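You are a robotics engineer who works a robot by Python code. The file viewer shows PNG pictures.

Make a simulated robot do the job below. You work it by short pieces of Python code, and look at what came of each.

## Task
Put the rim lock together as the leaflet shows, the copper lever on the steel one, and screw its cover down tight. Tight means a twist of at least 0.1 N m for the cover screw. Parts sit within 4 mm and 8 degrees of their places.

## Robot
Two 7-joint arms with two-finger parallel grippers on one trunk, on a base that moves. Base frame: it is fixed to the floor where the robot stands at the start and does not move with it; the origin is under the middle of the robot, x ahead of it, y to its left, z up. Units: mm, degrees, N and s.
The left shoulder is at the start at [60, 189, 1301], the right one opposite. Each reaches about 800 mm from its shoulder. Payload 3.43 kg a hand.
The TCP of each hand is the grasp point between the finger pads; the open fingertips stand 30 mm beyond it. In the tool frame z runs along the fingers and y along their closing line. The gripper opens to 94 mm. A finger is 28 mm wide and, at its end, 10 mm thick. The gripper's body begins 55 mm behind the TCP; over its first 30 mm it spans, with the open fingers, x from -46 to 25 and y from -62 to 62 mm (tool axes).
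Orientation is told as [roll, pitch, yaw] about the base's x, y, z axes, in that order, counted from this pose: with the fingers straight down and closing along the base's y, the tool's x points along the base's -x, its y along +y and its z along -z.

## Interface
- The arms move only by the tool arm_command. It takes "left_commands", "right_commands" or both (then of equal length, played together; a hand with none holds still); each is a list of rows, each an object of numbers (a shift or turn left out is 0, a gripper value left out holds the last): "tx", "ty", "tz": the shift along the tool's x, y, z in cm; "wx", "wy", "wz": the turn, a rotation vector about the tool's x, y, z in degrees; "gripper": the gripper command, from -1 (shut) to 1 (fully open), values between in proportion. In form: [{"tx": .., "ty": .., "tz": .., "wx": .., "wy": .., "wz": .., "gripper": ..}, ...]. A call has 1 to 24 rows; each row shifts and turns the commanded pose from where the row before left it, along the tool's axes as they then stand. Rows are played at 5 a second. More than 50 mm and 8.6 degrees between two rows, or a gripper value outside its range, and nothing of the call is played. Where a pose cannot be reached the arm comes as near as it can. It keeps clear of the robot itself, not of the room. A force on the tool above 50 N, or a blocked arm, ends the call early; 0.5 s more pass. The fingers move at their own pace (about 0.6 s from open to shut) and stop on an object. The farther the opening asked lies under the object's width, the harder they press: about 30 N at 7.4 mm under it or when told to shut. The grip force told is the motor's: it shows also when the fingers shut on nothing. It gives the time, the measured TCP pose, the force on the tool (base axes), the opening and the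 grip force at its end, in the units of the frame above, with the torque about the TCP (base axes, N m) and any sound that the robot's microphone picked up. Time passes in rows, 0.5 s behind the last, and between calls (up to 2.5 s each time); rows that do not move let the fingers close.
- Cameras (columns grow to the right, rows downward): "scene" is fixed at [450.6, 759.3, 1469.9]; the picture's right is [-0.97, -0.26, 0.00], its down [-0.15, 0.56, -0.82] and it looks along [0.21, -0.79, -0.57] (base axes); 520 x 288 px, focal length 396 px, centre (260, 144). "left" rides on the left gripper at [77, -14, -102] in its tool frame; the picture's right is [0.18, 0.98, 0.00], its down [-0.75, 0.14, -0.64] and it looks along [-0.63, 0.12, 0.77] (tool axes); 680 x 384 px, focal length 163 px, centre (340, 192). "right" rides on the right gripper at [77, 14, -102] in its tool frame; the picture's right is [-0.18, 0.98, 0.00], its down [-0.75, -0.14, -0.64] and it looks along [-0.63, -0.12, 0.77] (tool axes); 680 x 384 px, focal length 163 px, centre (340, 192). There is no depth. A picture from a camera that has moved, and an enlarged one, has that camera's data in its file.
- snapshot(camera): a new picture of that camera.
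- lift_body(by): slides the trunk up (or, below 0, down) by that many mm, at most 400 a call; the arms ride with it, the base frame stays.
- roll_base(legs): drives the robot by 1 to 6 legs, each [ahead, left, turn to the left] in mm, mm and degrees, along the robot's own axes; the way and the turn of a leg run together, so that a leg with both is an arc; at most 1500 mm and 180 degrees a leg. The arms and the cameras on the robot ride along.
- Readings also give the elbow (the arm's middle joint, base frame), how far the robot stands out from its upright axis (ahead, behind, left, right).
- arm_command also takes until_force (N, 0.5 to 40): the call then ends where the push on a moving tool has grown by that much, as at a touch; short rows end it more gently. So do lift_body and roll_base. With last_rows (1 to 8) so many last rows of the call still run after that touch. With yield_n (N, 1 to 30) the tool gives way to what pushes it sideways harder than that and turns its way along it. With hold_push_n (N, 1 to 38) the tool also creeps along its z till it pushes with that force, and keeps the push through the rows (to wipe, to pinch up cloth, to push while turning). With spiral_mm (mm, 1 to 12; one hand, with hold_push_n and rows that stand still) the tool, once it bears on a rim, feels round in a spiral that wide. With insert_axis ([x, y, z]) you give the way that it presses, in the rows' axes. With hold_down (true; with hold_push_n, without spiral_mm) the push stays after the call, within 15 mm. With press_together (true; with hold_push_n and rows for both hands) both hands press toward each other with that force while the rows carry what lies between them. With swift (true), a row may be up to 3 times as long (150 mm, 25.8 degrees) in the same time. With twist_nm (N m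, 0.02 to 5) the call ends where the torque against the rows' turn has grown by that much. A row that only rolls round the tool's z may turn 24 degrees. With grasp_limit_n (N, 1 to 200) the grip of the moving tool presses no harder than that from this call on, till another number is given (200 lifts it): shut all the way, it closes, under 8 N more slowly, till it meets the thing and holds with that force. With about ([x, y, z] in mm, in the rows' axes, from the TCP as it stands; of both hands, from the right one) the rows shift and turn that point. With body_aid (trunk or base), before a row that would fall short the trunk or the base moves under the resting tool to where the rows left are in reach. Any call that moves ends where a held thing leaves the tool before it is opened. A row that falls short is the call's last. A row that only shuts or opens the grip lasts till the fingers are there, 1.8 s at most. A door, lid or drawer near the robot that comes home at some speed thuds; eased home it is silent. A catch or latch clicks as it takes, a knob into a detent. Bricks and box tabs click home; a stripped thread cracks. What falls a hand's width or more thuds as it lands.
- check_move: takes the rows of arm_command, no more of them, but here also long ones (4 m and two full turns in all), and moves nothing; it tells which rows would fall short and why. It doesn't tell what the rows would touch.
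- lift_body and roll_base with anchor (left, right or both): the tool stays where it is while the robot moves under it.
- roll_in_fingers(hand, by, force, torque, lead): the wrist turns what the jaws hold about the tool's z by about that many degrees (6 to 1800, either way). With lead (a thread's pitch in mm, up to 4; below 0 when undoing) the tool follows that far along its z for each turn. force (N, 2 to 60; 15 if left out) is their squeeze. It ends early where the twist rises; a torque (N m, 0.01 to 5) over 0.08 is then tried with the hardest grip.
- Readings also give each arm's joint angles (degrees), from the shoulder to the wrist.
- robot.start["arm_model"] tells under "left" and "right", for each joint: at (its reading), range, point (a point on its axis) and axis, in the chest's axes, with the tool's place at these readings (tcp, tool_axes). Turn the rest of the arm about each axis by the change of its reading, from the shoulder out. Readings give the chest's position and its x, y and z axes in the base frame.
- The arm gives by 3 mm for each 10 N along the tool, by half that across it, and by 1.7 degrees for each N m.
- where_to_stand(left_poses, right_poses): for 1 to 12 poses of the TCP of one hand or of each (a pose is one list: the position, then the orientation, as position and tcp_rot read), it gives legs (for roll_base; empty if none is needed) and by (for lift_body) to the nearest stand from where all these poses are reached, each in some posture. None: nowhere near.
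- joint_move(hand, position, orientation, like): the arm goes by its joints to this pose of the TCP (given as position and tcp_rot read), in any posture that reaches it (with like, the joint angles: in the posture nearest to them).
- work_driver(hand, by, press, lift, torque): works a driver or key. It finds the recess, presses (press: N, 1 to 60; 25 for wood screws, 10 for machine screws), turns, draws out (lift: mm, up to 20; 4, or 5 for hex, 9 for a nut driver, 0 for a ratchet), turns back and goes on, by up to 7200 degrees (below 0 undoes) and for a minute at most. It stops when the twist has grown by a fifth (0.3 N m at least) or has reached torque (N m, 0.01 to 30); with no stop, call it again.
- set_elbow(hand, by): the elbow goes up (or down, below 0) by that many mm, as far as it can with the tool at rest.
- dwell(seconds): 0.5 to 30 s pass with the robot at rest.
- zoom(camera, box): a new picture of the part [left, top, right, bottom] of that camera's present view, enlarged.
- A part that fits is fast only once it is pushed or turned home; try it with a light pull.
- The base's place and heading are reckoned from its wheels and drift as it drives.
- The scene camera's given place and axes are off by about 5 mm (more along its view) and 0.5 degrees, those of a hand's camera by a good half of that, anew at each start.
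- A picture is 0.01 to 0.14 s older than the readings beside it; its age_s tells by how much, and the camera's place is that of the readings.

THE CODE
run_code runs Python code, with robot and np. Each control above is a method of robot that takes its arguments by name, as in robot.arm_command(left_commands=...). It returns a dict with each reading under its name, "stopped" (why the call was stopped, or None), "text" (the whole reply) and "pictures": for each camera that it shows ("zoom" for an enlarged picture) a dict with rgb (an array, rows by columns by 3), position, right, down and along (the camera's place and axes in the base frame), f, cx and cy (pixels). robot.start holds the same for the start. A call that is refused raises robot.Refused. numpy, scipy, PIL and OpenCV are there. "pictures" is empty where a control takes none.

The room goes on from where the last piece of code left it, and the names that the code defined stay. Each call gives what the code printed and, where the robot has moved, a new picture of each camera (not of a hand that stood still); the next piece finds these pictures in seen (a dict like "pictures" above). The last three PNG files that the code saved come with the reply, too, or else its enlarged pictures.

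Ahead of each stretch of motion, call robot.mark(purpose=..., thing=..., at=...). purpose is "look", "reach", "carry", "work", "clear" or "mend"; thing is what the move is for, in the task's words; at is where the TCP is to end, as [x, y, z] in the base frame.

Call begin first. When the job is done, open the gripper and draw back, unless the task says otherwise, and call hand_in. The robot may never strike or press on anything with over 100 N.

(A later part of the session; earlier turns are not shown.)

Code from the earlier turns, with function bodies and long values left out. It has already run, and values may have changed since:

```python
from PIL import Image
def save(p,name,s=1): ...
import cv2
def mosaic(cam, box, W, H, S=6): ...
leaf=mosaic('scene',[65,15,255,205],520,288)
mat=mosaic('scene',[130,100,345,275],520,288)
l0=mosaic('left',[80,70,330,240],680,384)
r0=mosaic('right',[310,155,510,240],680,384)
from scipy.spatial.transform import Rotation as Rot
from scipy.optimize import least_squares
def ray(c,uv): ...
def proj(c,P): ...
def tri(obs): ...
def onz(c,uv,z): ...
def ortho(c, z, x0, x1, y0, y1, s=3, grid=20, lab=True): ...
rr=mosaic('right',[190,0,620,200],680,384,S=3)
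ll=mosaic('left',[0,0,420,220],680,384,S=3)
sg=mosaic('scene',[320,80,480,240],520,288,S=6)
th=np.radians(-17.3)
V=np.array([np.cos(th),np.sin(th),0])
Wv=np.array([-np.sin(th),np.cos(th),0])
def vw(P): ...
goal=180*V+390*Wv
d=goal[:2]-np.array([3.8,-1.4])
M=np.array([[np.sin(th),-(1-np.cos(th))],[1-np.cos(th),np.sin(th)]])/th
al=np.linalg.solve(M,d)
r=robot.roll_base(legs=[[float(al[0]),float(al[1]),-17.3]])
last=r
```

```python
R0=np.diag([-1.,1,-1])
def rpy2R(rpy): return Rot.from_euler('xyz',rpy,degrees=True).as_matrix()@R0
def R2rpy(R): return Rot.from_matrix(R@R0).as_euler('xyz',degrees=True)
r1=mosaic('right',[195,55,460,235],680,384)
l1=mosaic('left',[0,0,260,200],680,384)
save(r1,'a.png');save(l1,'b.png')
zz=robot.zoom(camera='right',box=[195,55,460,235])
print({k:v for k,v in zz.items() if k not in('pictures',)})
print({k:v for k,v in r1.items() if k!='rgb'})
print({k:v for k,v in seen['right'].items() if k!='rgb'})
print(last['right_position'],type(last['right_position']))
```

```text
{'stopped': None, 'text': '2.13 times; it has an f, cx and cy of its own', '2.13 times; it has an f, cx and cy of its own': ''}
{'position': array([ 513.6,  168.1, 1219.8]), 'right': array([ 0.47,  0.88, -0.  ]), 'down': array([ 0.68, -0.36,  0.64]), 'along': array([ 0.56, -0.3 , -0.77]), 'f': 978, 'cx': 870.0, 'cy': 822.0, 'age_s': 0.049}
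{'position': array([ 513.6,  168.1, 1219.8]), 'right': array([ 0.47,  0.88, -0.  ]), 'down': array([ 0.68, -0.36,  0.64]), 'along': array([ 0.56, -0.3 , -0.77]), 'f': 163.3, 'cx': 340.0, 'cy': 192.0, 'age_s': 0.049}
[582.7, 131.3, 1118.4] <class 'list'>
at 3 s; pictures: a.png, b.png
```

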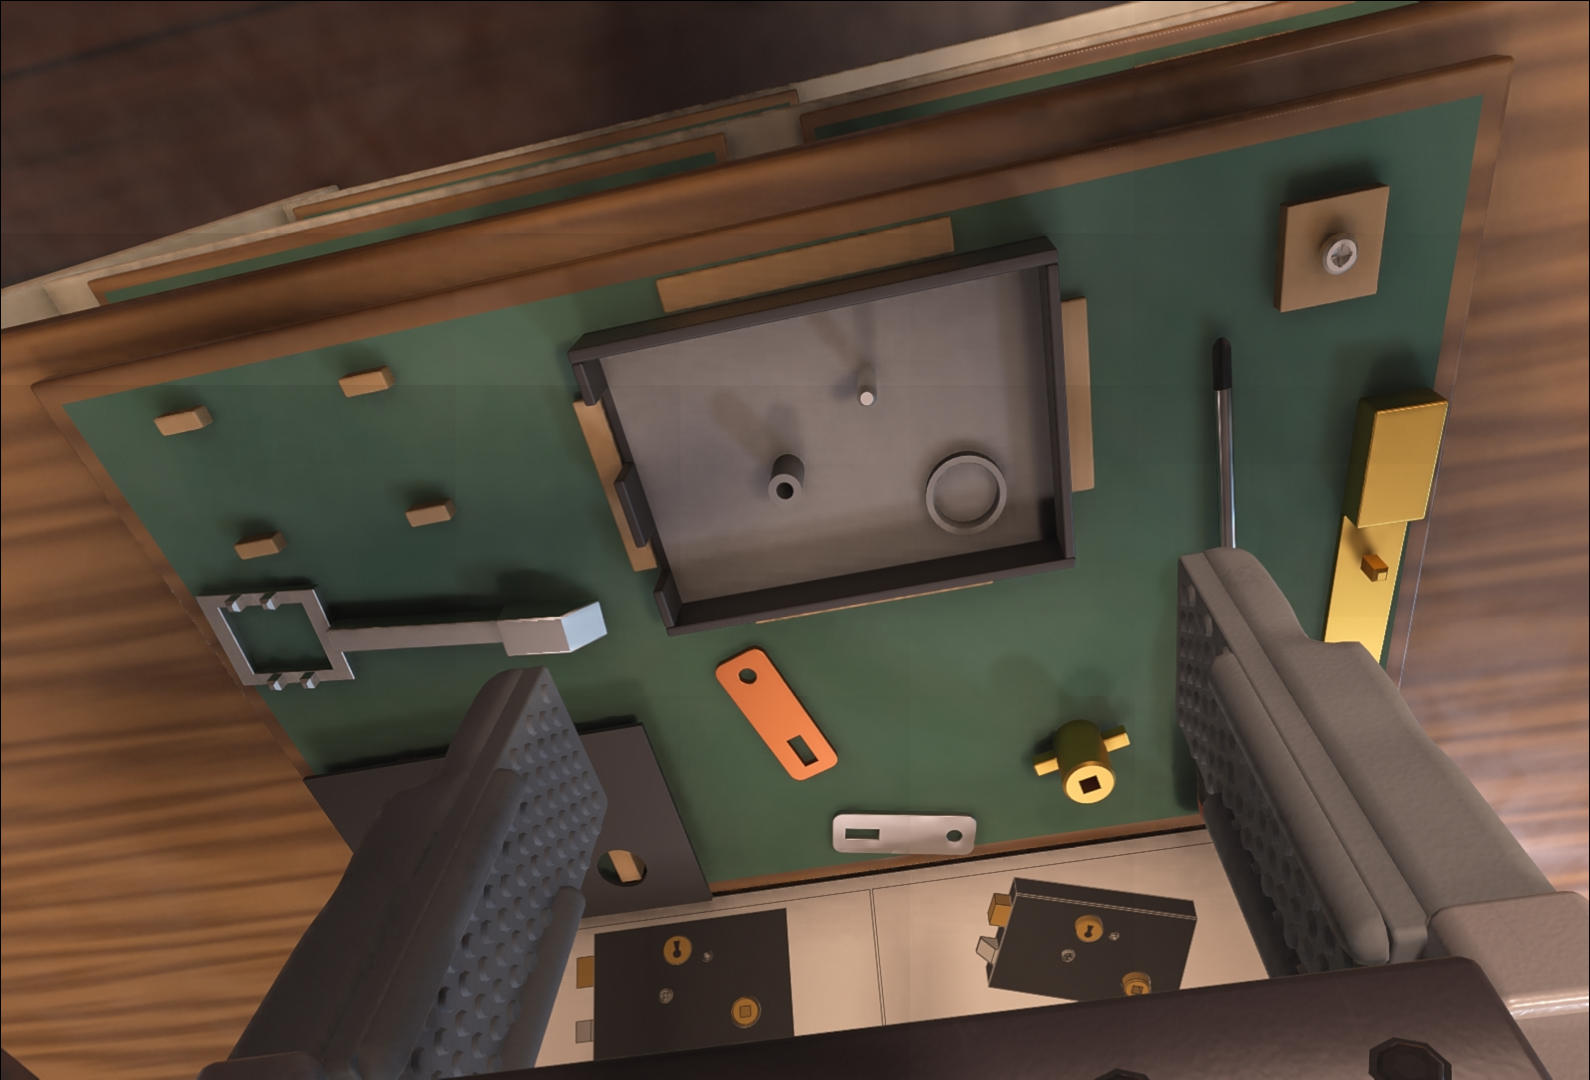

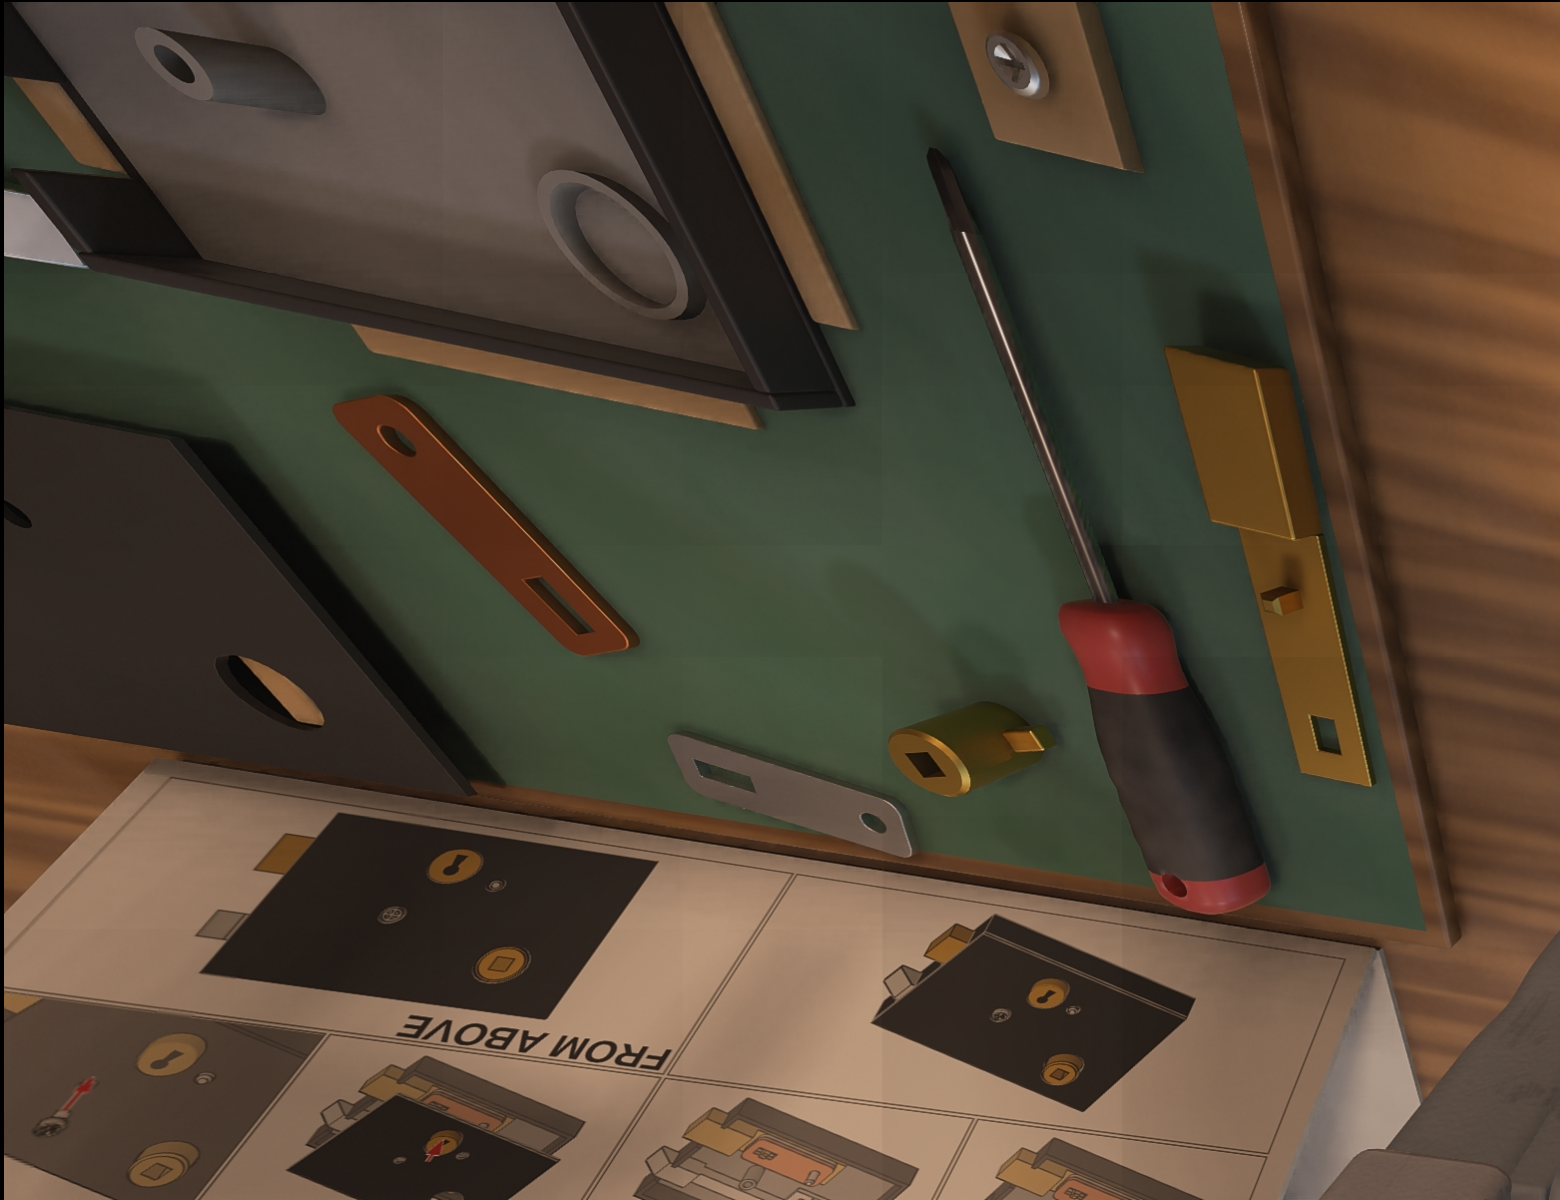

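```python
VIEWS={}  # name -> (pic, camera, epoch)
def addview(n,p,cam,ep=1): VIEWS[n]=(p,cam,ep)
addview('mat',mat,'scene');addview('leaf',leaf,'scene');addview('l0',l0,'left',0);addview('r0',r0,'right',0);addview('r1',r1,'right');addview('l1',l1,'left')
OBS={
'boss':dict(mat=(836,456),l0=(876,609),r1=(785,490),l1=(174,64)),
'pin':dict(mat=(849,517),l0=(966,602),r1=(866,398)),
'ring':dict(mat=(704,558),r1=(966,494),l1=(616,246)),
'matNL':dict(mat=(640,980),l0=(1455,662),r0=(1138,189),r1=(1482,96)),
'matNR':dict(l0=(65,87),r0=(123,87),r1=(63,404)),
'matFL':dict(mat=(47,653),l1=(1426,931)),
'cuhole':dict(mat=(718,375),l0=(796,685),r0=(488,366),r1=(747,676),l1=(397,440)),
'sthole':dict(mat=(411,382),r1=(954,835),l1=(873,822)),
'foltop':dict(mat=(387,442),r1=(1090,785),l1=(924,765)),
'covA':dict(mat=(946,127),l0=(197,523),r0=(109,365),r1=(304,779)),
'covB':dict(mat=(765,287),l0=(660,675),r0=(402,385),r1=(641,726),l1=(170,438)),
'covC':dict(mat=(572,215),l0=(669,820),r1=(713,901),l1=(468,796)),
'covD':dict(mat=(764,66),l0=(268,707)),
'H1':dict(mat=(479,793),r1=(1376,414),l1=(1165,348)),
'H2':dict(mat=(433,833),r1=(1447,402),l1=(1254,369)),
'H3':dict(mat=(340,776),r1=(1424,517),l1=(1294,539)),
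'H4':dict(mat=(386,737),r1=(1357,528),l1=(1211,521)),
'T1':dict(mat=(175,703),l1=(1370,785)),
'T2':dict(mat=(223,663),l1=(1302,773)),
'LF1':dict(leaf=(951,532),l0=(430,917),l1=(199,972)),
'LF2':dict(leaf=(1014,659),l0=(521,786),r1=(595,934),l1=(338,813)),
'LF3':dict(leaf=(878,763),l0=(754,852),r1=(786,908),l1=(659,862)),
'LF4':dict(leaf=(808,629),l0=(681,977),l1=(547,1019)),
'B1':dict(mat=(623,788),r1=(1281,312),l1=(995,138)),
'B2':dict(mat=(694,826),r1=(1287,206)),
'B3':dict(mat=(643,882),r1=(1389,186)),
'B4':dict(mat=(569,843),r1=(1377,293),l1=(1123,168)),
'C1':dict(mat=(823,668),r1=(1057,251)),
'C2':dict(mat=(587,556),r1=(1075,566),l1=(778,410)),
'C3':dict(mat=(815,341),r1=(668,636),l0=(716,637)),
'C4':dict(mat=(1035,428),r1=(569,354),l0=(713,432)),
'screw':dict(mat=(631,822),l0=(1341,701),r0=(1028,253),r1=(1342,256),l1=(1011,63)),
'key':dict(mat=(831,159),l0=(400,643),r0=(234,411)),
}
def sheet(items,name,h=14,S=5,cols=12):
    tiles=[]
    for lab,p,uv in items:
        n=2*h*S
        M=np.array([[1/S,0,uv[0]-(n/2-0.5)/S],[0,1/S,uv[1]-(n/2-0.5)/S]])
        t=cv2.warpAffine(p['rgb'],M,(n,n),flags=cv2.INTER_CUBIC|cv2.WARP_INVERSE_MAP)
        t=(255*(t/max(1,t.max()))**0.7).astype(np.uint8)
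        cv2.drawMarker(t,(n//2,n//2),(0,255,255),cv2.MARKER_CROSS,12,1)
        cv2.putText(t,lab,(2,12),0,0.45,(255,255,0),1);t[-1]=0;t[:,-1]=0;tiles.append(t)
    while len(tiles)%cols: tiles.append(np.zeros_like(tiles[0]))
    Image.fromarray(np.vstack([np.hstack(tiles[i:i+cols]) for i in range(0,len(tiles),cols)])).save(name)
sheet([(k+' '+v,VIEWS[v][0],uv) for k,o in OBS.items() for v,uv in o.items()],'a.png')
SAMEZ=[['matNL','matNR','matFL'],['covA','covB','covC','covD'],['H1','H2','H3','H4'],['B1','B2','B3','B4'],['C1','C2','C3','C4'],['cuhole','sthole'],['T1','T2']]
def camR(p): return np.stack([p['right'],p['down'],p['along']],1)
def orthn(R):
    u,s,vt=np.linalg.svd(R);return u@vt
def corr(p,e):
    R=orthn(camR(p)); q=dict(p)
    q['position']=np.array(p['position'])+R@e[:3]
    R2=R@Rot.from_rotvec(np.radians(e[3:6])).as_matrix()
    q['right'],q['down'],q['along']=R2.T
    return q
def xf(p,e):
    R=Rot.from_rotvec(np.radians(e[3:6])).as_matrix();q=dict(p);c=np.array([300.,150,1200])
    q['position']=R@(np.array(p['position'])-c)+c+e[:3]
    for k in('right','down','along'):q[k]=R@p[k]
    return q
CAL={'scene':np.zeros(6),'left':np.zeros(6),'right':np.zeros(6),'odo':np.zeros(6)};VERR={};PTS={}
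EXTRA=[]
def cview(n,cal=None,verr=None):
    cal=cal or CAL;verr=VERR if verr is None else verr
    p,cam,ep=VIEWS[n]
    q=corr(p,cal[cam]+verr.get(n,0))
    if ep==0 or cam=='scene': q=xf(q,cal['odo'])
    return q
def bundle(verbose=True,sv=(0.3,0.07)):
    vs=[n for n in VIEWS if VIEWS[n][1]!='scene' and any(n in o for o in OBS.values())];ks=list(OBS)
    x0=np.concatenate([CAL[c] for c in CAL]+[VERR.get(n,np.zeros(6)) for n in vs]+[PTS[k] if k in PTS else tri([(cview(v),uv) for v,uv in OBS[k].items()])[0] for k in ks])
    idx={v:[i for i,k in enumerate(ks) if v in OBS[k]] for v in VIEWS}
    uvs={v:np.array([OBS[ks[i]][v] for i in idx[v]],float) for v in VIEWS}
    def un(x):
        cal={c:x[6*i:6*i+6] for i,c in enumerate(CAL)};o=6*len(CAL)
        ve={n:x[o+6*i:o+6*i+6] for i,n in enumerate(vs)};o+=6*len(vs)
        return cal,ve,x[o:].reshape(-1,3)
    def res(x):
        cal,ve,P=un(x);r=[]
        for v in VIEWS:
            if idx[v]: r.append(((proj(cview(v,cal,ve),P[idx[v]])-uvs[v])/1.0).ravel())
        r.append(cal['scene']/[5,5,8,.5,.5,.5]);r.append(cal['left']/[3,3,4,.3,.3,.3]);r.append(cal['right']/[3,3,4,.3,.3,.3]);r.append(cal['odo']/[8,8,.1,.01,.01,.7])
        for n in vs:r.append(ve[n]/np.repeat(sv,3))
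        for g in SAMEZ:
            zz=P[[ks.index(k) for k in g],2];r.append((zz-zz.mean())/0.2)
        Pd=dict(zip(ks,P))
        for f in EXTRA:r.append(np.ravel(f(cal,ve,Pd)))
        return np.concatenate(r)
    s=least_squares(res,x0,loss='soft_l1',f_scale=2.0)
    cal,ve,P=un(s.x);CAL.update(cal);VERR.update(ve);PTS.update(dict(zip(ks,P)))
    sd=np.sqrt(np.diag(np.linalg.inv(s.jac.T@s.jac)))
    for i,c in enumerate(CAL):print(c,CAL[c],'+-',sd[6*i:6*i+6])
    for v in VIEWS:
        if idx[v]:
            e=proj(cview(v),P[idx[v]])-uvs[v];n=np.linalg.norm(e,axis=1)
            print(v,'rms %.2f'%np.sqrt((n**2).mean()),VERR.get(v,''),[(ks[idx[v][i]],e[i].round(1).tolist()) for i in np.where(n>2.5)[0]])
    if verbose:
        for k in ks:print(k,PTS[k],vw(PTS[k]))
bundle()
```

```text
scene [ 1.05  2.07 -6.58 -0.24 -0.59 -0.47] +- [3.36 2.83 5.58 0.12 0.17 0.15]
left [-4.01  2.49  0.09 -0.14  0.02  0.03] +- [2.74 2.26 2.57 0.12 0.15 0.16]
right [ 1.82 -2.83 -0.68  0.02 -0.13  0.1 ] +- [2.9  2.42 2.7  0.14 0.14 0.15]
odo [-3.69 -4.08  0.    0.    0.    0.12] +- [2.68 2.18 0.1  0.01 0.01 0.1 ]
mat rms 1.44  [('H1', [-0.9, -3.8]), ('key', [1.9, 2.9])]
leaf rms 0.67  []
l0 rms 1.25 [-0.18  0.07  0.01  0.    0.01 -0.01] [('matNL', [-0.2, 3.3])]
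r0 rms 1.53 [ 0.13 -0.09 -0.07  0.02  0.06  0.03] []
r1 rms 0.93 [-0.11  0.07  0.06 -0.02 -0.07 -0.03] []
l1 rms 0.52 [ 0.15 -0.05 -0.01 -0.01 -0.01  0.02] []
boss [610.83  83.69 887.  ] [558.31 261.54 887.  ]
pin [595.54 123.79 893.39] [531.79 295.29 893.39]
ring [647.46 136.6  871.65] [577.55 322.96 871.65]
matNL [612.74 317.62 863.35] [490.57 485.46 863.35]
matNR [ 472.93 -129.63  863.32] [490.08  16.87 863.32]
matFL [862.97 240.1  863.34] [752.52 485.87 863.34]
cuhole [676.38  24.07 867.35] [638.62 224.12 867.35]
sthole [795.99  63.12 867.36] [741.21 296.98 867.36]
foltop [773.4  133.57 897.05] [698.69 357.51 897.05]
covA [ 623.73 -170.24  879.73] [646.14  22.94 879.73]
covB [669.77 -22.8  879.72] [646.25 177.4  879.72]
covC [767.91 -53.79 879.77] [749.17 177.   879.77]
covD [ 721.67 -201.67  879.75] [748.99  22.06 879.75]
H1 [683.95 270.33 878.02] [572.62 461.5  878.02]
H2 [691.05 291.62 878.16] [573.06 483.93 878.16]
H3 [729.57 278.56 878.27] [613.73 482.91 878.27]
H4 [722.41 256.91 878.15] [613.33 460.11 878.15]
T1 [804.3  253.41 867.82] [692.55 481.13 867.82]
T2 [797.33 231.4  867.8 ] [692.45 458.04 867.8 ]
LF1 [ 802.11 -140.24  925.22] [807.53 104.63 925.22]
LF2 [ 770.2  -130.28  866.72] [774.09 104.65 866.72]
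LF3 [800.75 -32.84 866.34] [774.29 206.77 866.34]
LF4 [832.77 -43.01 924.66] [807.89 206.58 924.66]
B1 [640.77 250.96 870.92] [537.15 430.15 870.92]
B2 [612.47 259.67 870.87] [507.54 430.06 870.87]
B3 [621.31 287.27 871.08] [507.77 459.04 871.08]
B4 [649.51 279.01 871.05] [537.16 459.53 871.05]
C1 [587.12 192.76 886.07] [503.23 358.63 886.07]
C2 [684.26 161.84 886.19] [605.18 358.   886.19]
C3 [638.08  14.65 886.18] [604.86 203.73 886.18]
C4 [541.39  45.84 886.27] [503.26 204.76 886.27]
screw [631.21 269.41 877.41] [522.54 444.93 877.41]
key [ 663.57 -112.38  889.23] [666.97  90.04 889.23]
at 3 s; pictures: a.png
```

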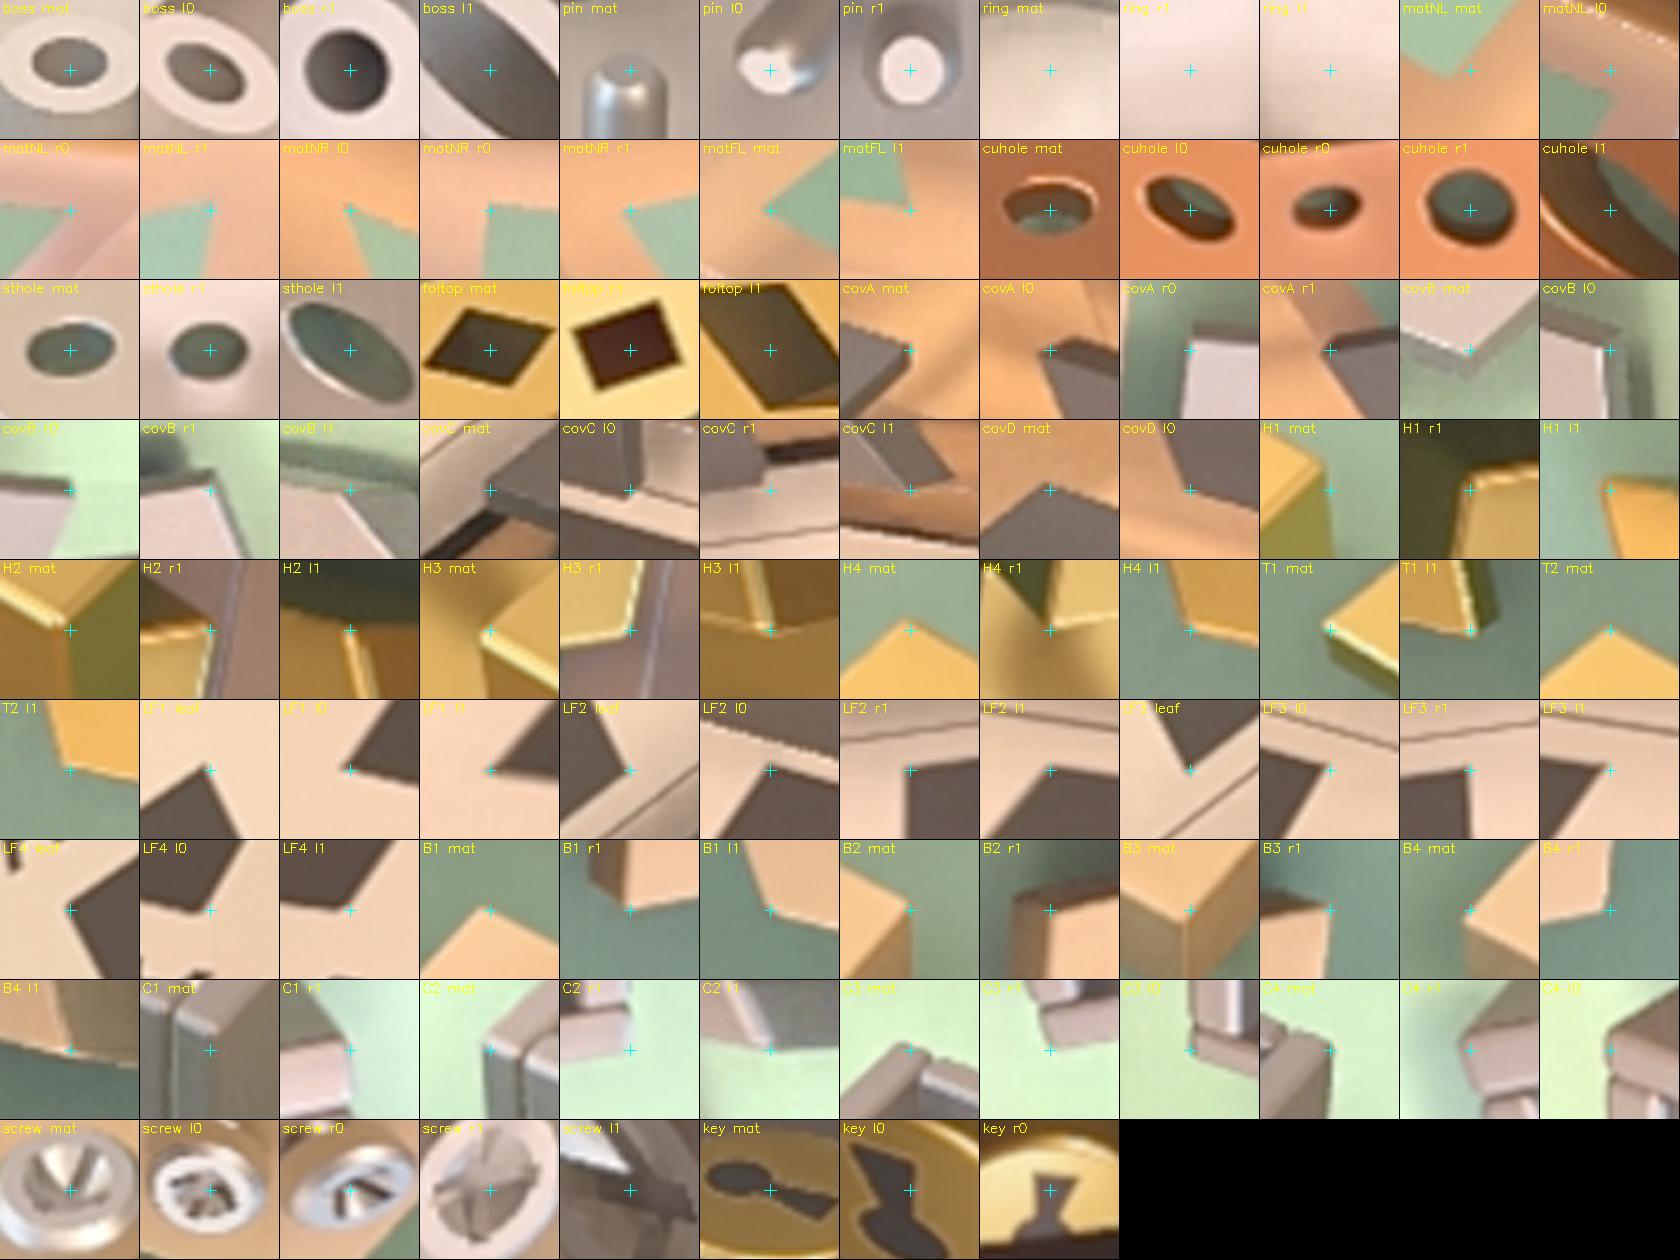

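```python
def nudge(k,v,dx,dy): u=OBS[k][v];OBS[k][v]=(u[0]+dx,u[1]+dy)
for a in [('boss','mat',-.2,-1.5),('boss','l0',-.8,.5),('boss','r1',-.8,.4),('pin','mat',-1,-.5),('pin','l0',-.8,0),('pin','r1',.3,0),('matNL','mat',-4,2),('matNL','l0',1,5),('matNL','r1',0,-1.6),('matNR','l0',-.4,-1),('matNR','r0',0,-1),('matFL','mat',-1.5,0),('matFL','l1',0,-.8),
 ('cuhole','mat',0,-.6),('cuhole','r0',-.6,-.4),('cuhole','r1',0,-.4),('sthole','r1',-.2,.3),('sthole','l1',0,.6),('foltop','mat',0,-.6),('foltop','r1',-.6,-1),('covA','mat',0,-1.2),('covA','l0',-2.5,.6),('covA','r0',.3,-2),('covA','r1',-1.4,0),('covB','mat',-1.2,1.4),('covB','l0',-1,-.4),('covB','r1',-1.4,-.4),('covB','l1',-3,.8),('covC','mat',0,-.6),('covC','l0',-.6,1),('covC','r1',-1,-1),('covD','mat',0,-1.4),('covD','l0',-.6,-.6),
 ('H1','mat',-1,-4),('H2','mat',-1.5,-1),('H3','mat',-1.6,1),('H4','mat',0,-2),('T1','mat',-1,-1),('LF1','leaf',-.4,-.8),('LF1','l0',-1.4,0),('LF2','leaf',-.8,.3),('LF2','l0',0,-1.2),('LF2','r1',-1,-.5),('LF2','l1',-.5,-.5),('LF3','l0',-.4,-.6),('LF3','r1',0,-.6),('LF3','l1',-.6,-.8),('LF4','l0',-1,.6),('LF4','l1',-1,0),('B1','mat',-1,-.6),('B1','r1',-.8,0),('B2','mat',0,-.8),('B3','mat',-1,2.5),('B3','r1',0,-.8),('B4','mat',-1,2),('B4','r1',-.6,0),('C1','mat',1,-3),('C2','mat',-1,-1.5),('C3','mat',-.6,-1.2),('C4','mat',0,-1.5),('screw','mat',0,-1.5),('screw','l0',-2.6,.6),('screw','r0',-1,.4),('screw','r1',-.6,.2),('key','mat',0,.6)]: nudge(*a)
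del OBS['key']['r0']
lf=mosaic('left',[200,130,480,260],680,384)
rf=mosaic('right',[205,135,490,290],680,384)
s1=mosaic('scene',[0,20,340,275],520,288)
save(lf,'a.png');save(rf,'b.png');save(s1,'c.png')
```

```text
at 3 s; pictures: a.png, b.png
```

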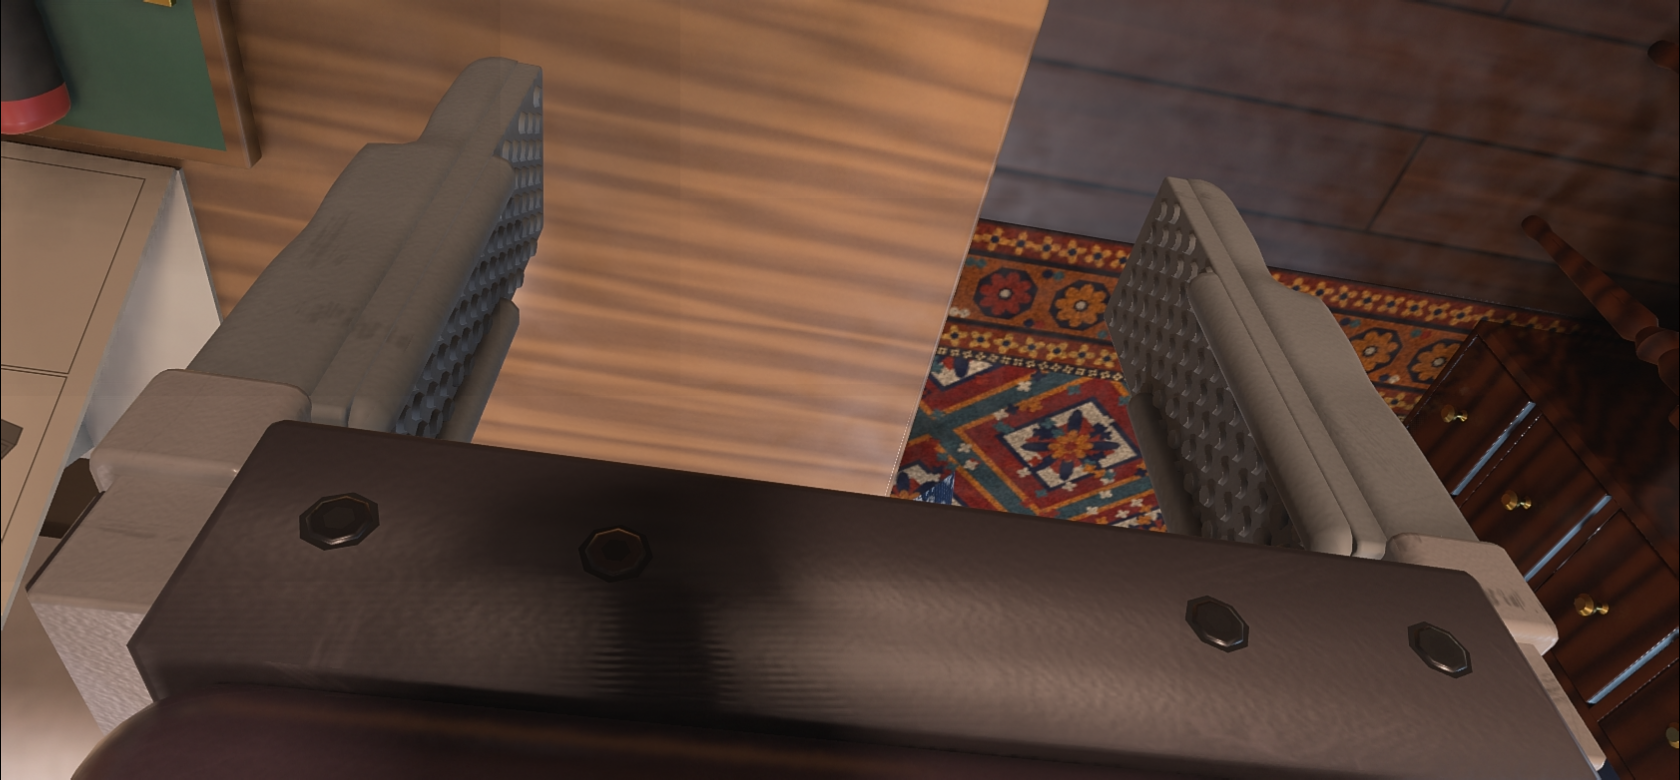

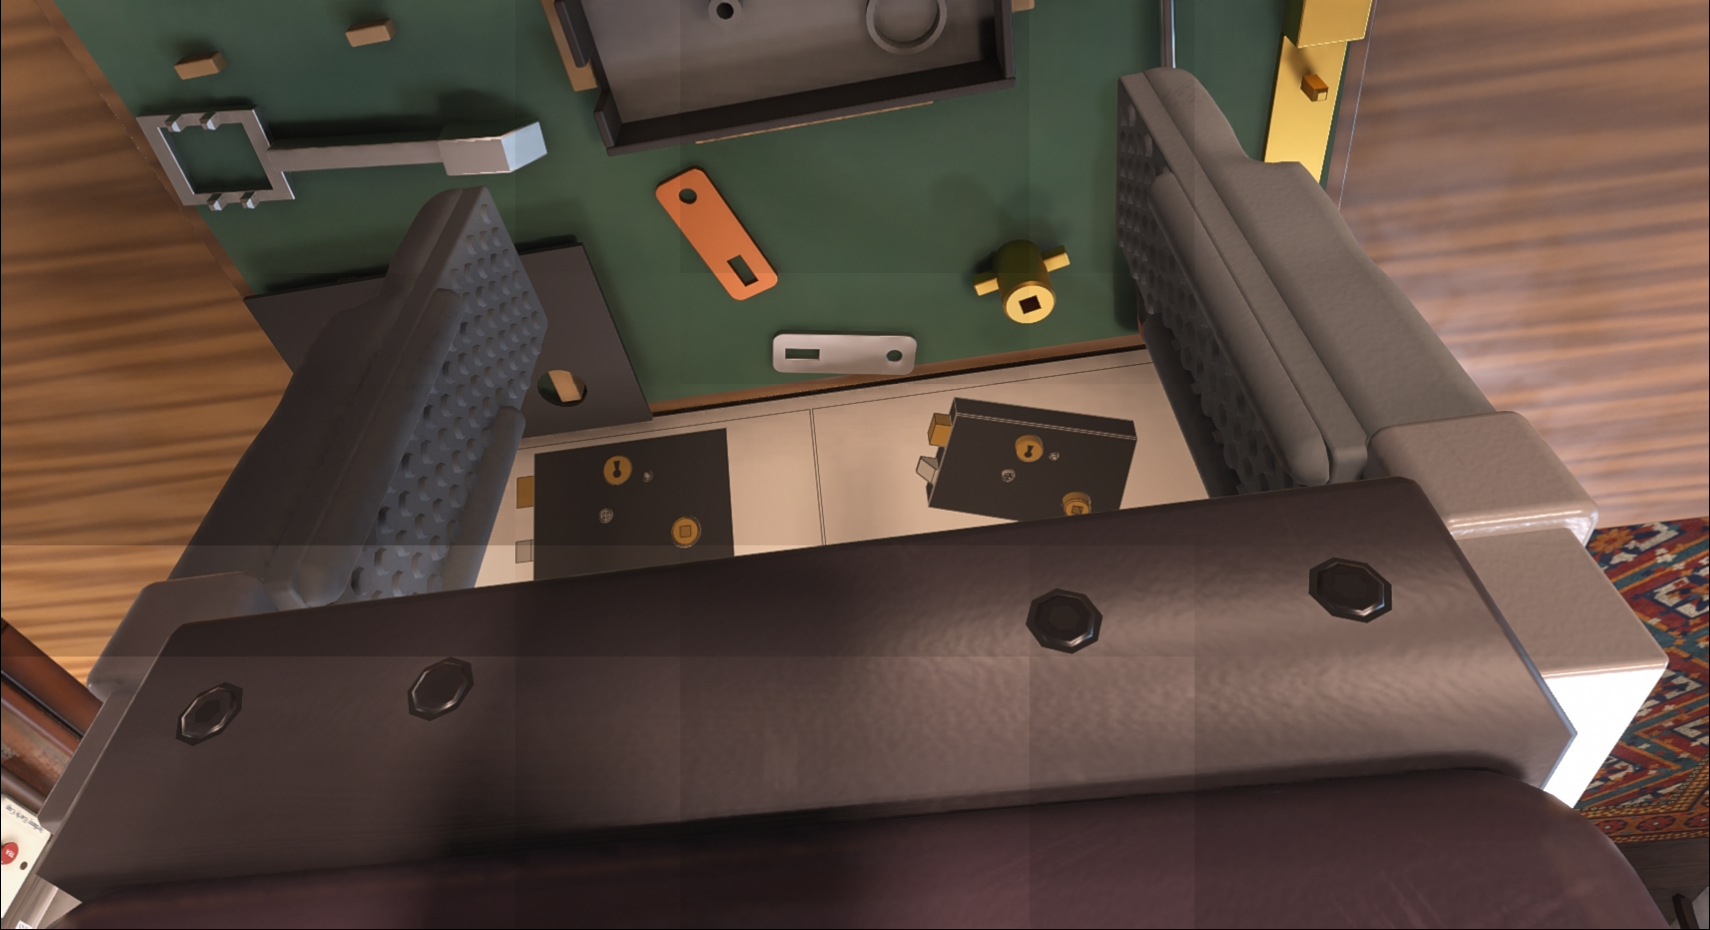

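```python
def crop(p,box,s=1):
    x0,y0,x1,y1=[int(a) for a in box];q=dict(p);im=p['rgb'][y0:y1,x0:x1]
    if s!=1: im=cv2.resize(im,None,fx=s,fy=s,interpolation=cv2.INTER_CUBIC)
    q.update(rgb=im,f=p['f']*s,cx=(p['cx']-x0)*s,cy=(p['cy']-y0)*s);return q
s1a=crop(s1,(0,500,700,1530));s1b=crop(s1,(1400,0,2040,750))
save(s1a,'a.png');save(s1b,'b.png')
# nominal mounts
MOUNT={}
for h,pics in (('left',[(l0,robot.start),(l1,last)]),('right',[(r0,robot.start),(r1,last)])):
    for p,rd in pics:
        Rt=rpy2R(rd[h+'_tcp_rot']);print(h,Rt.T@(p['position']-np.array(rd[h+'_position'])),np.array2string((Rt.T@camR(p)).T.ravel(),precision=4))
```

```text
left [  78.23  -13.76 -102.35] [ 0.1849  0.9828  0.0032 -0.7514  0.1434 -0.6441 -0.6335  0.1167  0.765 ]
left [  79.82  -14.77 -102.8 ] [ 0.1849  0.9828  0.0006 -0.7532  0.142  -0.6424 -0.6313  0.1183  0.7665]
right [ 76.98  12.93 -99.8 ] [-0.184   0.9829 -0.0004 -0.7544 -0.1415 -0.6411 -0.6302 -0.1177  0.7676]
right [  77.27   14.23 -101.18] [-0.1844  0.9828 -0.0022 -0.7532 -0.1426 -0.6422 -0.6316 -0.1168  0.7665]
at 3 s; pictures: a.png, b.png
```

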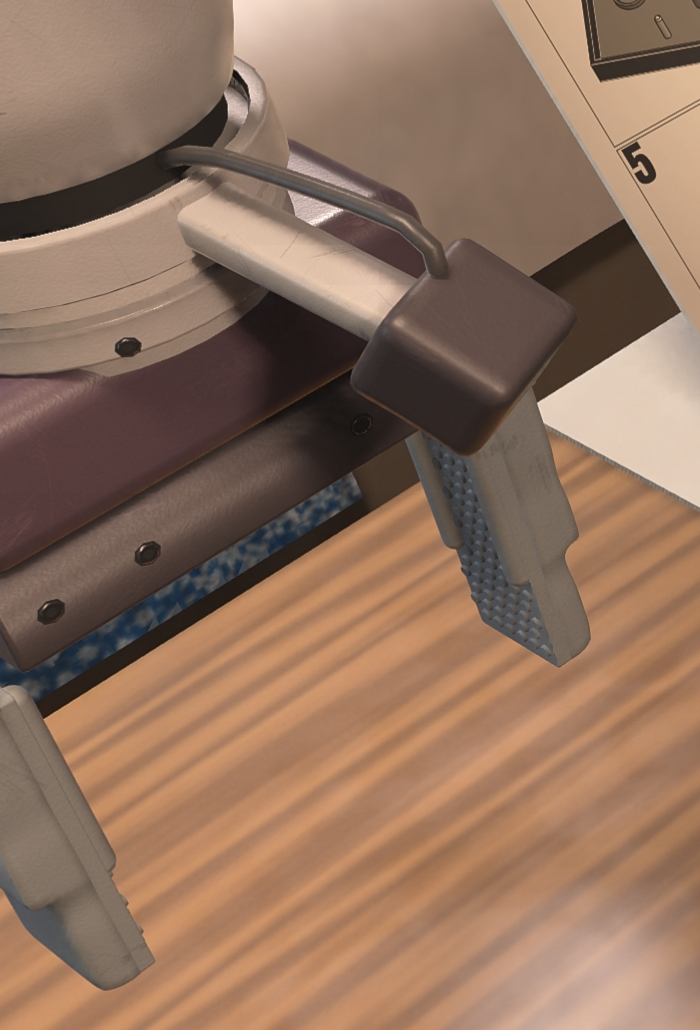

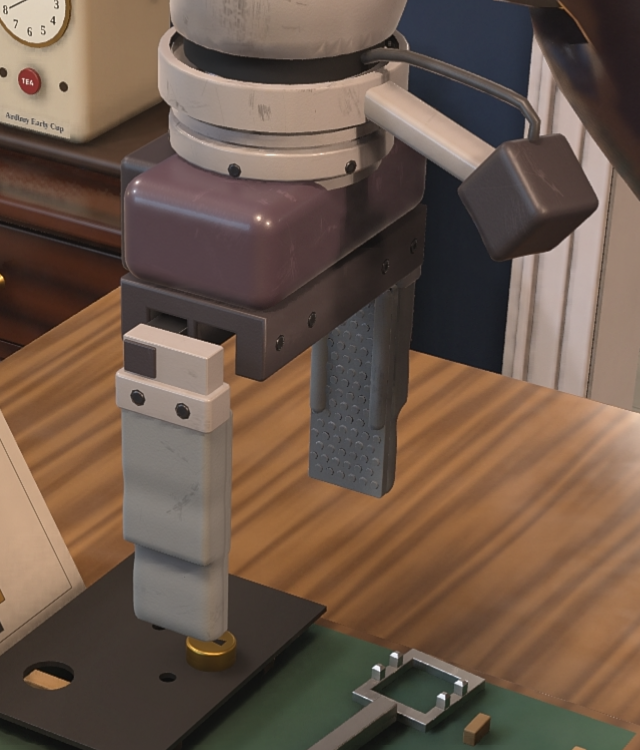

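```python
def mountR(h):
    s=1 if h=='left' else -1; a=np.radians(10.62);t=np.radians(40)
    right=np.array([s*np.sin(a),np.cos(a),0]); hdir=np.array([-np.cos(a),s*np.sin(a),0])
    along=hdir*np.sin(t)+np.array([0,0,np.cos(t)]); down=np.cross(along,right)
    return np.stack([right,down,along],1)
def mountP(h): return np.array([76.7,-14.4 if h=='left' else 14.4,-102.])
def toolpose(p,h):
    Rt=orthn(camR(p))@mountR(h).T
    return np.array(p['position'])-Rt@mountP(h),Rt
for n in ('l0','l1','r0','r1'):
    p,h,_=VIEWS[n];t,R=toolpose(p,h);print(n,t,R2rpy(R))
def intool(p,h):
    q=dict(p);q['position']=mountP(h);q['right'],q['down'],q['along']=mountR(h).T;return q
CAL['hand']=np.array([25.,42,24,-60,13,0.5])   # screw x, ya, yb, z, tip x, tip y extra
CAL['hand2']=np.array([8.,66,-48,30,0,0])
def handpt(cal,k,w=94.):
    a=cal['hand'];b=cal['hand2']
    if k[0]=='s': return np.array([a[0],(1 if k[1]=='+' else -1)*(a[1] if k[2]=='a' else a[2]),a[3]])
    if k[0]=='t': return np.array([(1 if k[2]=='+' else -1)*a[4],(1 if k[1]=='+' else -1)*(w/2+a[5]),b[3]])
    if k[0]=='b': return np.array([(1 if k[2]=='+' else -1)*b[0],(1 if k[1]=='+' else -1)*(b[1]-47+w/2),b[2]])
HOWN=[(lf,'left',94.,{'s-a':(339,521),'s-b':(615,553),'s+b':(1217,624),'s+a':(1440,650),'t-+':(542,67),'t--':(543,215),'t++':(1168,178),'t+-':(1105,322)}),
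(rf,'right',94.,{'s-a':(209,713),'s-b':(440,689),'s+b':(1064,620),'s+a':(1350,590),'t-+':(486,187),'t--':(547,324),'t++':(1119,77),'t+-':(1117,228)})]
HSC=[(s1a,'l1',94.,{'s+a':(51,611),'s+b':(148,553),'s-b':(362,424),'t-+':(557,666),'t--':(482,620),'t++':(155,962)}),
(s1b,'r1',94.,{'s+a':(279,343),'s+b':(311,320),'s-b':(385,266),'s-a':(413,246),'t-+':(382,497),'t--':(309,477),'b+-':(138,397),'b++':(182,410)}),
(sg,'l0',94.,{'b+-':(213,626),'b++':(291,639)})]
def handres(cal,ve,P,pr=False):
    r=[]
    for p,h,w,o in HOWN:
        c=corr(intool(p,h),cal[h]);e=proj(c,np.array([handpt(cal,k,w) for k in o]))-np.array(list(o.values()))
        if pr:print(h,dict(zip(o,e.round(1).tolist())))
        r.append((e/np.array([[3. if k in('t--','t+-') else 1.2] for k in o])).ravel())
    for p,v,w,o in HSC:
        c=xf(corr(p,cal['scene']),cal['odo']);pp,h,ep=VIEWS[v];pp=corr(pp,ve.get(v,np.zeros(6)))
        if ep==0:pp=xf(pp,cal['odo'])
        t,R=toolpose(pp,h)
        e=proj(c,np.array([handpt(cal,k,w) for k in o])@R.T+t)-np.array(list(o.values()))
        if pr:print(v,dict(zip(o,e.round(1).tolist())))
        r.append((e/1.2).ravel())
    r.append((cal['hand']-[25.,42,24,-60,13,0.5])/[5,10,10,10,2,0.7]);r.append((cal['hand2']-[8.,66,-48,30,0,0])/[3,10,10,0.3,1,1])
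    return np.concatenate(r)
EXTRA[:]=[handres]
bundle(sv=(0.2,0.04));_=handres(CAL,VERR,PTS,True)
```

```text
l0 [ 423.99  337.6  1118.29] [-0.06  0.07 -0.07]
l1 [ 784.26  501.87 1117.76] [ -0.14   0.23 -17.27]
r0 [ 341.31  -78.46 1118.02] [0.05 0.12 0.11]
r1 [ 582.14  131.53 1117.53] [ -0.07   0.22 -17.3 ]
scene [ 3.6   2.77 -9.85 -0.34 -0.67 -0.44] +- [0.73 0.79 0.66 0.06 0.07 0.06]
left [-2.01  1.51 -3.38 -0.09  0.24  0.01] +- [0.11 0.31 0.45 0.08 0.06 0.04]
right [ 0.08 -4.17 -1.42  0.16  0.12  0.08] +- [0.11 0.32 0.44 0.08 0.05 0.04]
odo [-4.06 -5.11 -0.05  0.    0.    0.26] +- [0.51 0.54 0.1  0.01 0.01 0.07]
hand [ 24.13  39.19  21.52 -63.39  13.44   0.62] +- [0.24 0.14 0.08 0.41 0.14 0.13]
hand2 [  7.39  62.99 -48.38  30.01   0.    -0.  ] +- [0.14 0.52 0.53 0.3  1.   1.  ]
mat rms 0.74  []
leaf rms 0.78  []
l0 rms 0.85 [-0.11 -0.13  0.21  0.03  0.01  0.01] []
r0 rms 1.14 [ 0.08 -0.02 -0.06 -0.    0.04  0.02] []
r1 rms 0.81 [-0.07  0.3  -0.59 -0.01 -0.02 -0.02] []
l1 rms 0.47 [ 0.05 -0.11  0.24 -0.03  0.05  0.05] []
boss [609.    84.48 885.42] [556.33 261.76 885.42]
pin [593.76 124.7  891.54] [529.81 295.63 891.54]
ring [645.57 137.95 870.04] [575.34 323.68 870.04]
matNL [610.75 320.51 861.63] [487.81 487.63 861.63]
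matNR [ 471.01 -130.06  861.56] [488.38  15.89 861.56]
matFL [861.96 242.5  861.61] [750.85 487.86 861.61]
cuhole [674.98  25.08 865.41] [636.98 224.67 865.41]
sthole [795.2   64.46 865.42] [740.06 298.02 865.42]
foltop [772.13 134.99 895.31] [697.06 358.5  895.31]
covA [ 622.43 -170.08  878.06] [644.85  22.71 878.06]
covB [668.4  -22.14 878.02] [644.75 177.63 878.02]
covC [767.12 -52.52 877.99] [748.03 177.98 877.99]
covD [ 720.87 -200.82  878.03] [747.97  22.63 878.03]
H1 [681.93 272.39 877.1 ] [570.08 462.86 877.1 ]
H2 [689.   293.88 877.23] [570.44 485.47 877.23]
H3 [727.72 280.98 877.28] [611.25 484.67 877.28]
H4 [720.54 258.99 877.2 ] [610.93 461.54 877.2 ]
T1 [803.39 254.83 865.45] [691.27 482.21 865.45]
T2 [796.21 232.84 865.4 ] [690.95 459.07 865.4 ]
LF1 [ 801.9  -139.66  923.22] [807.16 105.13 923.22]
LF2 [ 769.52 -129.47  864.25] [773.21 105.23 864.25]
LF3 [799.75 -31.27 864.37] [772.87 207.97 864.37]
LF4 [831.98 -41.23 923.37] [806.6  208.05 923.37]
B1 [638.52 252.68 869.51] [534.49 431.13 869.51]
B2 [610.12 261.43 869.47] [504.78 431.04 869.47]
B3 [618.9  289.67 869.52] [504.76 460.61 869.52]
B4 [647.19 281.04 869.61] [534.34 460.78 869.61]
C1 [584.72 193.85 885.  ] [500.62 358.96 885.  ]
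C2 [682.59 163.43 885.  ] [603.11 359.02 885.  ]
C3 [636.44  15.84 884.98] [602.94 204.39 884.98]
C4 [539.36  46.57 885.08] [501.11 204.85 885.08]
screw [628.87 271.1  876.22] [519.8  445.85 876.22]
key [ 663.82 -113.78  885.99] [667.63  88.78 885.99]
left {'s-a': [-0.2, 0.2], 's-b': [0.6, 0.5], 's+b': [1.3, -0.1], 's+a': [0.5, -0.1], 't-+': [-1.5, 0.3], 't--': [-1.4, 10.9], 't++': [-2.4, -0.9], 't+-': [-1.2, -8.4]}
right {'s-a': [0.6, 0.2], 's-b': [0.2, -0.8], 's+b': [0.1, 0.6], 's+a': [-0.3, -0.3], 't-+': [-1.2, -0.9], 't--': [-0.2, -3.2], 't++': [-0.3, 0.8], 't+-': [-0.9, 5.8]}
l1 {'s+a': [-0.4, 0.3], 's+b': [-0.8, -0.0], 's-b': [-1.1, -0.1], 't-+': [2.1, 0.2], 't--': [1.0, 0.0], 't++': [0.2, -1.6]}
r1 {'s+a': [0.2, 0.6], 's+b': [0.4, 0.3], 's-b': [-0.0, 0.9], 's-a': [0.5, 0.2], 't-+': [-1.6, 0.6], 't--': [0.3, -1.0], 'b+-': [-0.5, 0.3], 'b++': [-0.1, 0.5]}
l0 {'b+-': [0.4, -0.6], 'b++': [0.0, 0.0]}
at 3 s; pictures: none, as the robot has not moved
```

```python
TB=np.stack([V,Wv,[0,0,1]],1)   # table -> base
def B(p): return np.asarray(p,float)@TB.T
def T(p): return np.asarray(p,float)@TB
def cs(p): return xf(corr(p,CAL['scene']),CAL['odo'])
def ch(p,h): return corr(p,CAL[h])
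def plane(c,O,ex,ey,xr,yr,s=6,grid=10,gam=0.8):
    # image right = ex, image down = ey ; labels give coordinates along ex, ey
    W=int(abs(xr[1]-xr[0])*s);H=int(abs(yr[1]-yr[0])*s);sx=np.sign(xr[1]-xr[0]);sy=np.sign(yr[1]-yr[0])
    a=xr[0]+sx*(np.arange(W))/s;b=yr[0]+sy*(np.arange(H))/s
    P=np.asarray(O,float)+a[None,:,None]*np.asarray(ex,float)+b[:,None,None]*np.asarray(ey,float)
    uv=proj(c,P).astype(np.float32)
    im=cv2.remap(c['rgb'],uv[...,0],uv[...,1],cv2.INTER_CUBIC)
    im=(255*(im/255.)**gam).astype(np.uint8)
    if grid:
        ov=im.copy();xs=np.arange(np.ceil(min(xr)/grid)*grid,max(xr),grid);ys=np.arange(np.ceil(min(yr)/grid)*grid,max(yr),grid)
        for x in xs: k=int(round((x-xr[0])*sx*s));cv2.line(ov,(k,0),(k,H),(255,255,255),1)
        for y in ys: k=int(round((y-yr[0])*sy*s));cv2.line(ov,(0,k),(W,k),(255,255,255),1)
        im=cv2.addWeighted(im,0.78,ov,0.22,0)
        for x in xs: cv2.putText(im,'%g'%x,(int((x-xr[0])*sx*s)+2,12),0,0.4,(255,255,0),1)
        for y in ys: cv2.putText(im,'%g'%y,(2,int((y-yr[0])*sy*s)-2),0,0.4,(255,255,0),1)
    return im
def top(c,z,vr,wr,s=6,grid=10,gam=0.8): return plane(c,[0,0,z],Wv,V,(wr[1],wr[0]),(vr[1],vr[0]),s,grid,gam)
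def sv(im,n): Image.fromarray(im).save(n)
def hcat(ims):
    H=max(i.shape[0] for i in ims);return np.hstack([np.pad(i,((0,H-i.shape[0]),(0,4),(0,0))) for i in ims])
def vcat(ims):
    W=max(i.shape[1] for i in ims);return np.vstack([np.pad(i,((0,4),(0,W-i.shape[1]),(0,0))) for i in ims])
sv(vcat([top(cview('r1'),885,(490,615),(185,375),gam=0.6),top(cview('r1'),864.8,(490,615),(185,375),gam=0.6)]),'a.png')
sv(hcat([top(cview('mat'),865.4,(560,700),(450,500),8),top(cview('l1'),865.4,(560,700),(450,500),8),top(cview('mat'),877.2,(560,700),(450,500),8),top(cview('r1'),877.2,(560,700),(450,500),8)]),'b.png')
sv(hcat([plane(corr(intool(rf,'right'),CAL['right']),[13.5,0,0],[0,1,0],[0,0,1],(35,75),(-50,40),10,5),plane(corr(intool(lf,'left'),CAL['left']),[13.5,0,0],[0,1,0],[0,0,1],(-75,-35),(-50,40),10,5)]),'c.png')
```

```text
at 3 s; pictures: a.png, b.png, c.png
```

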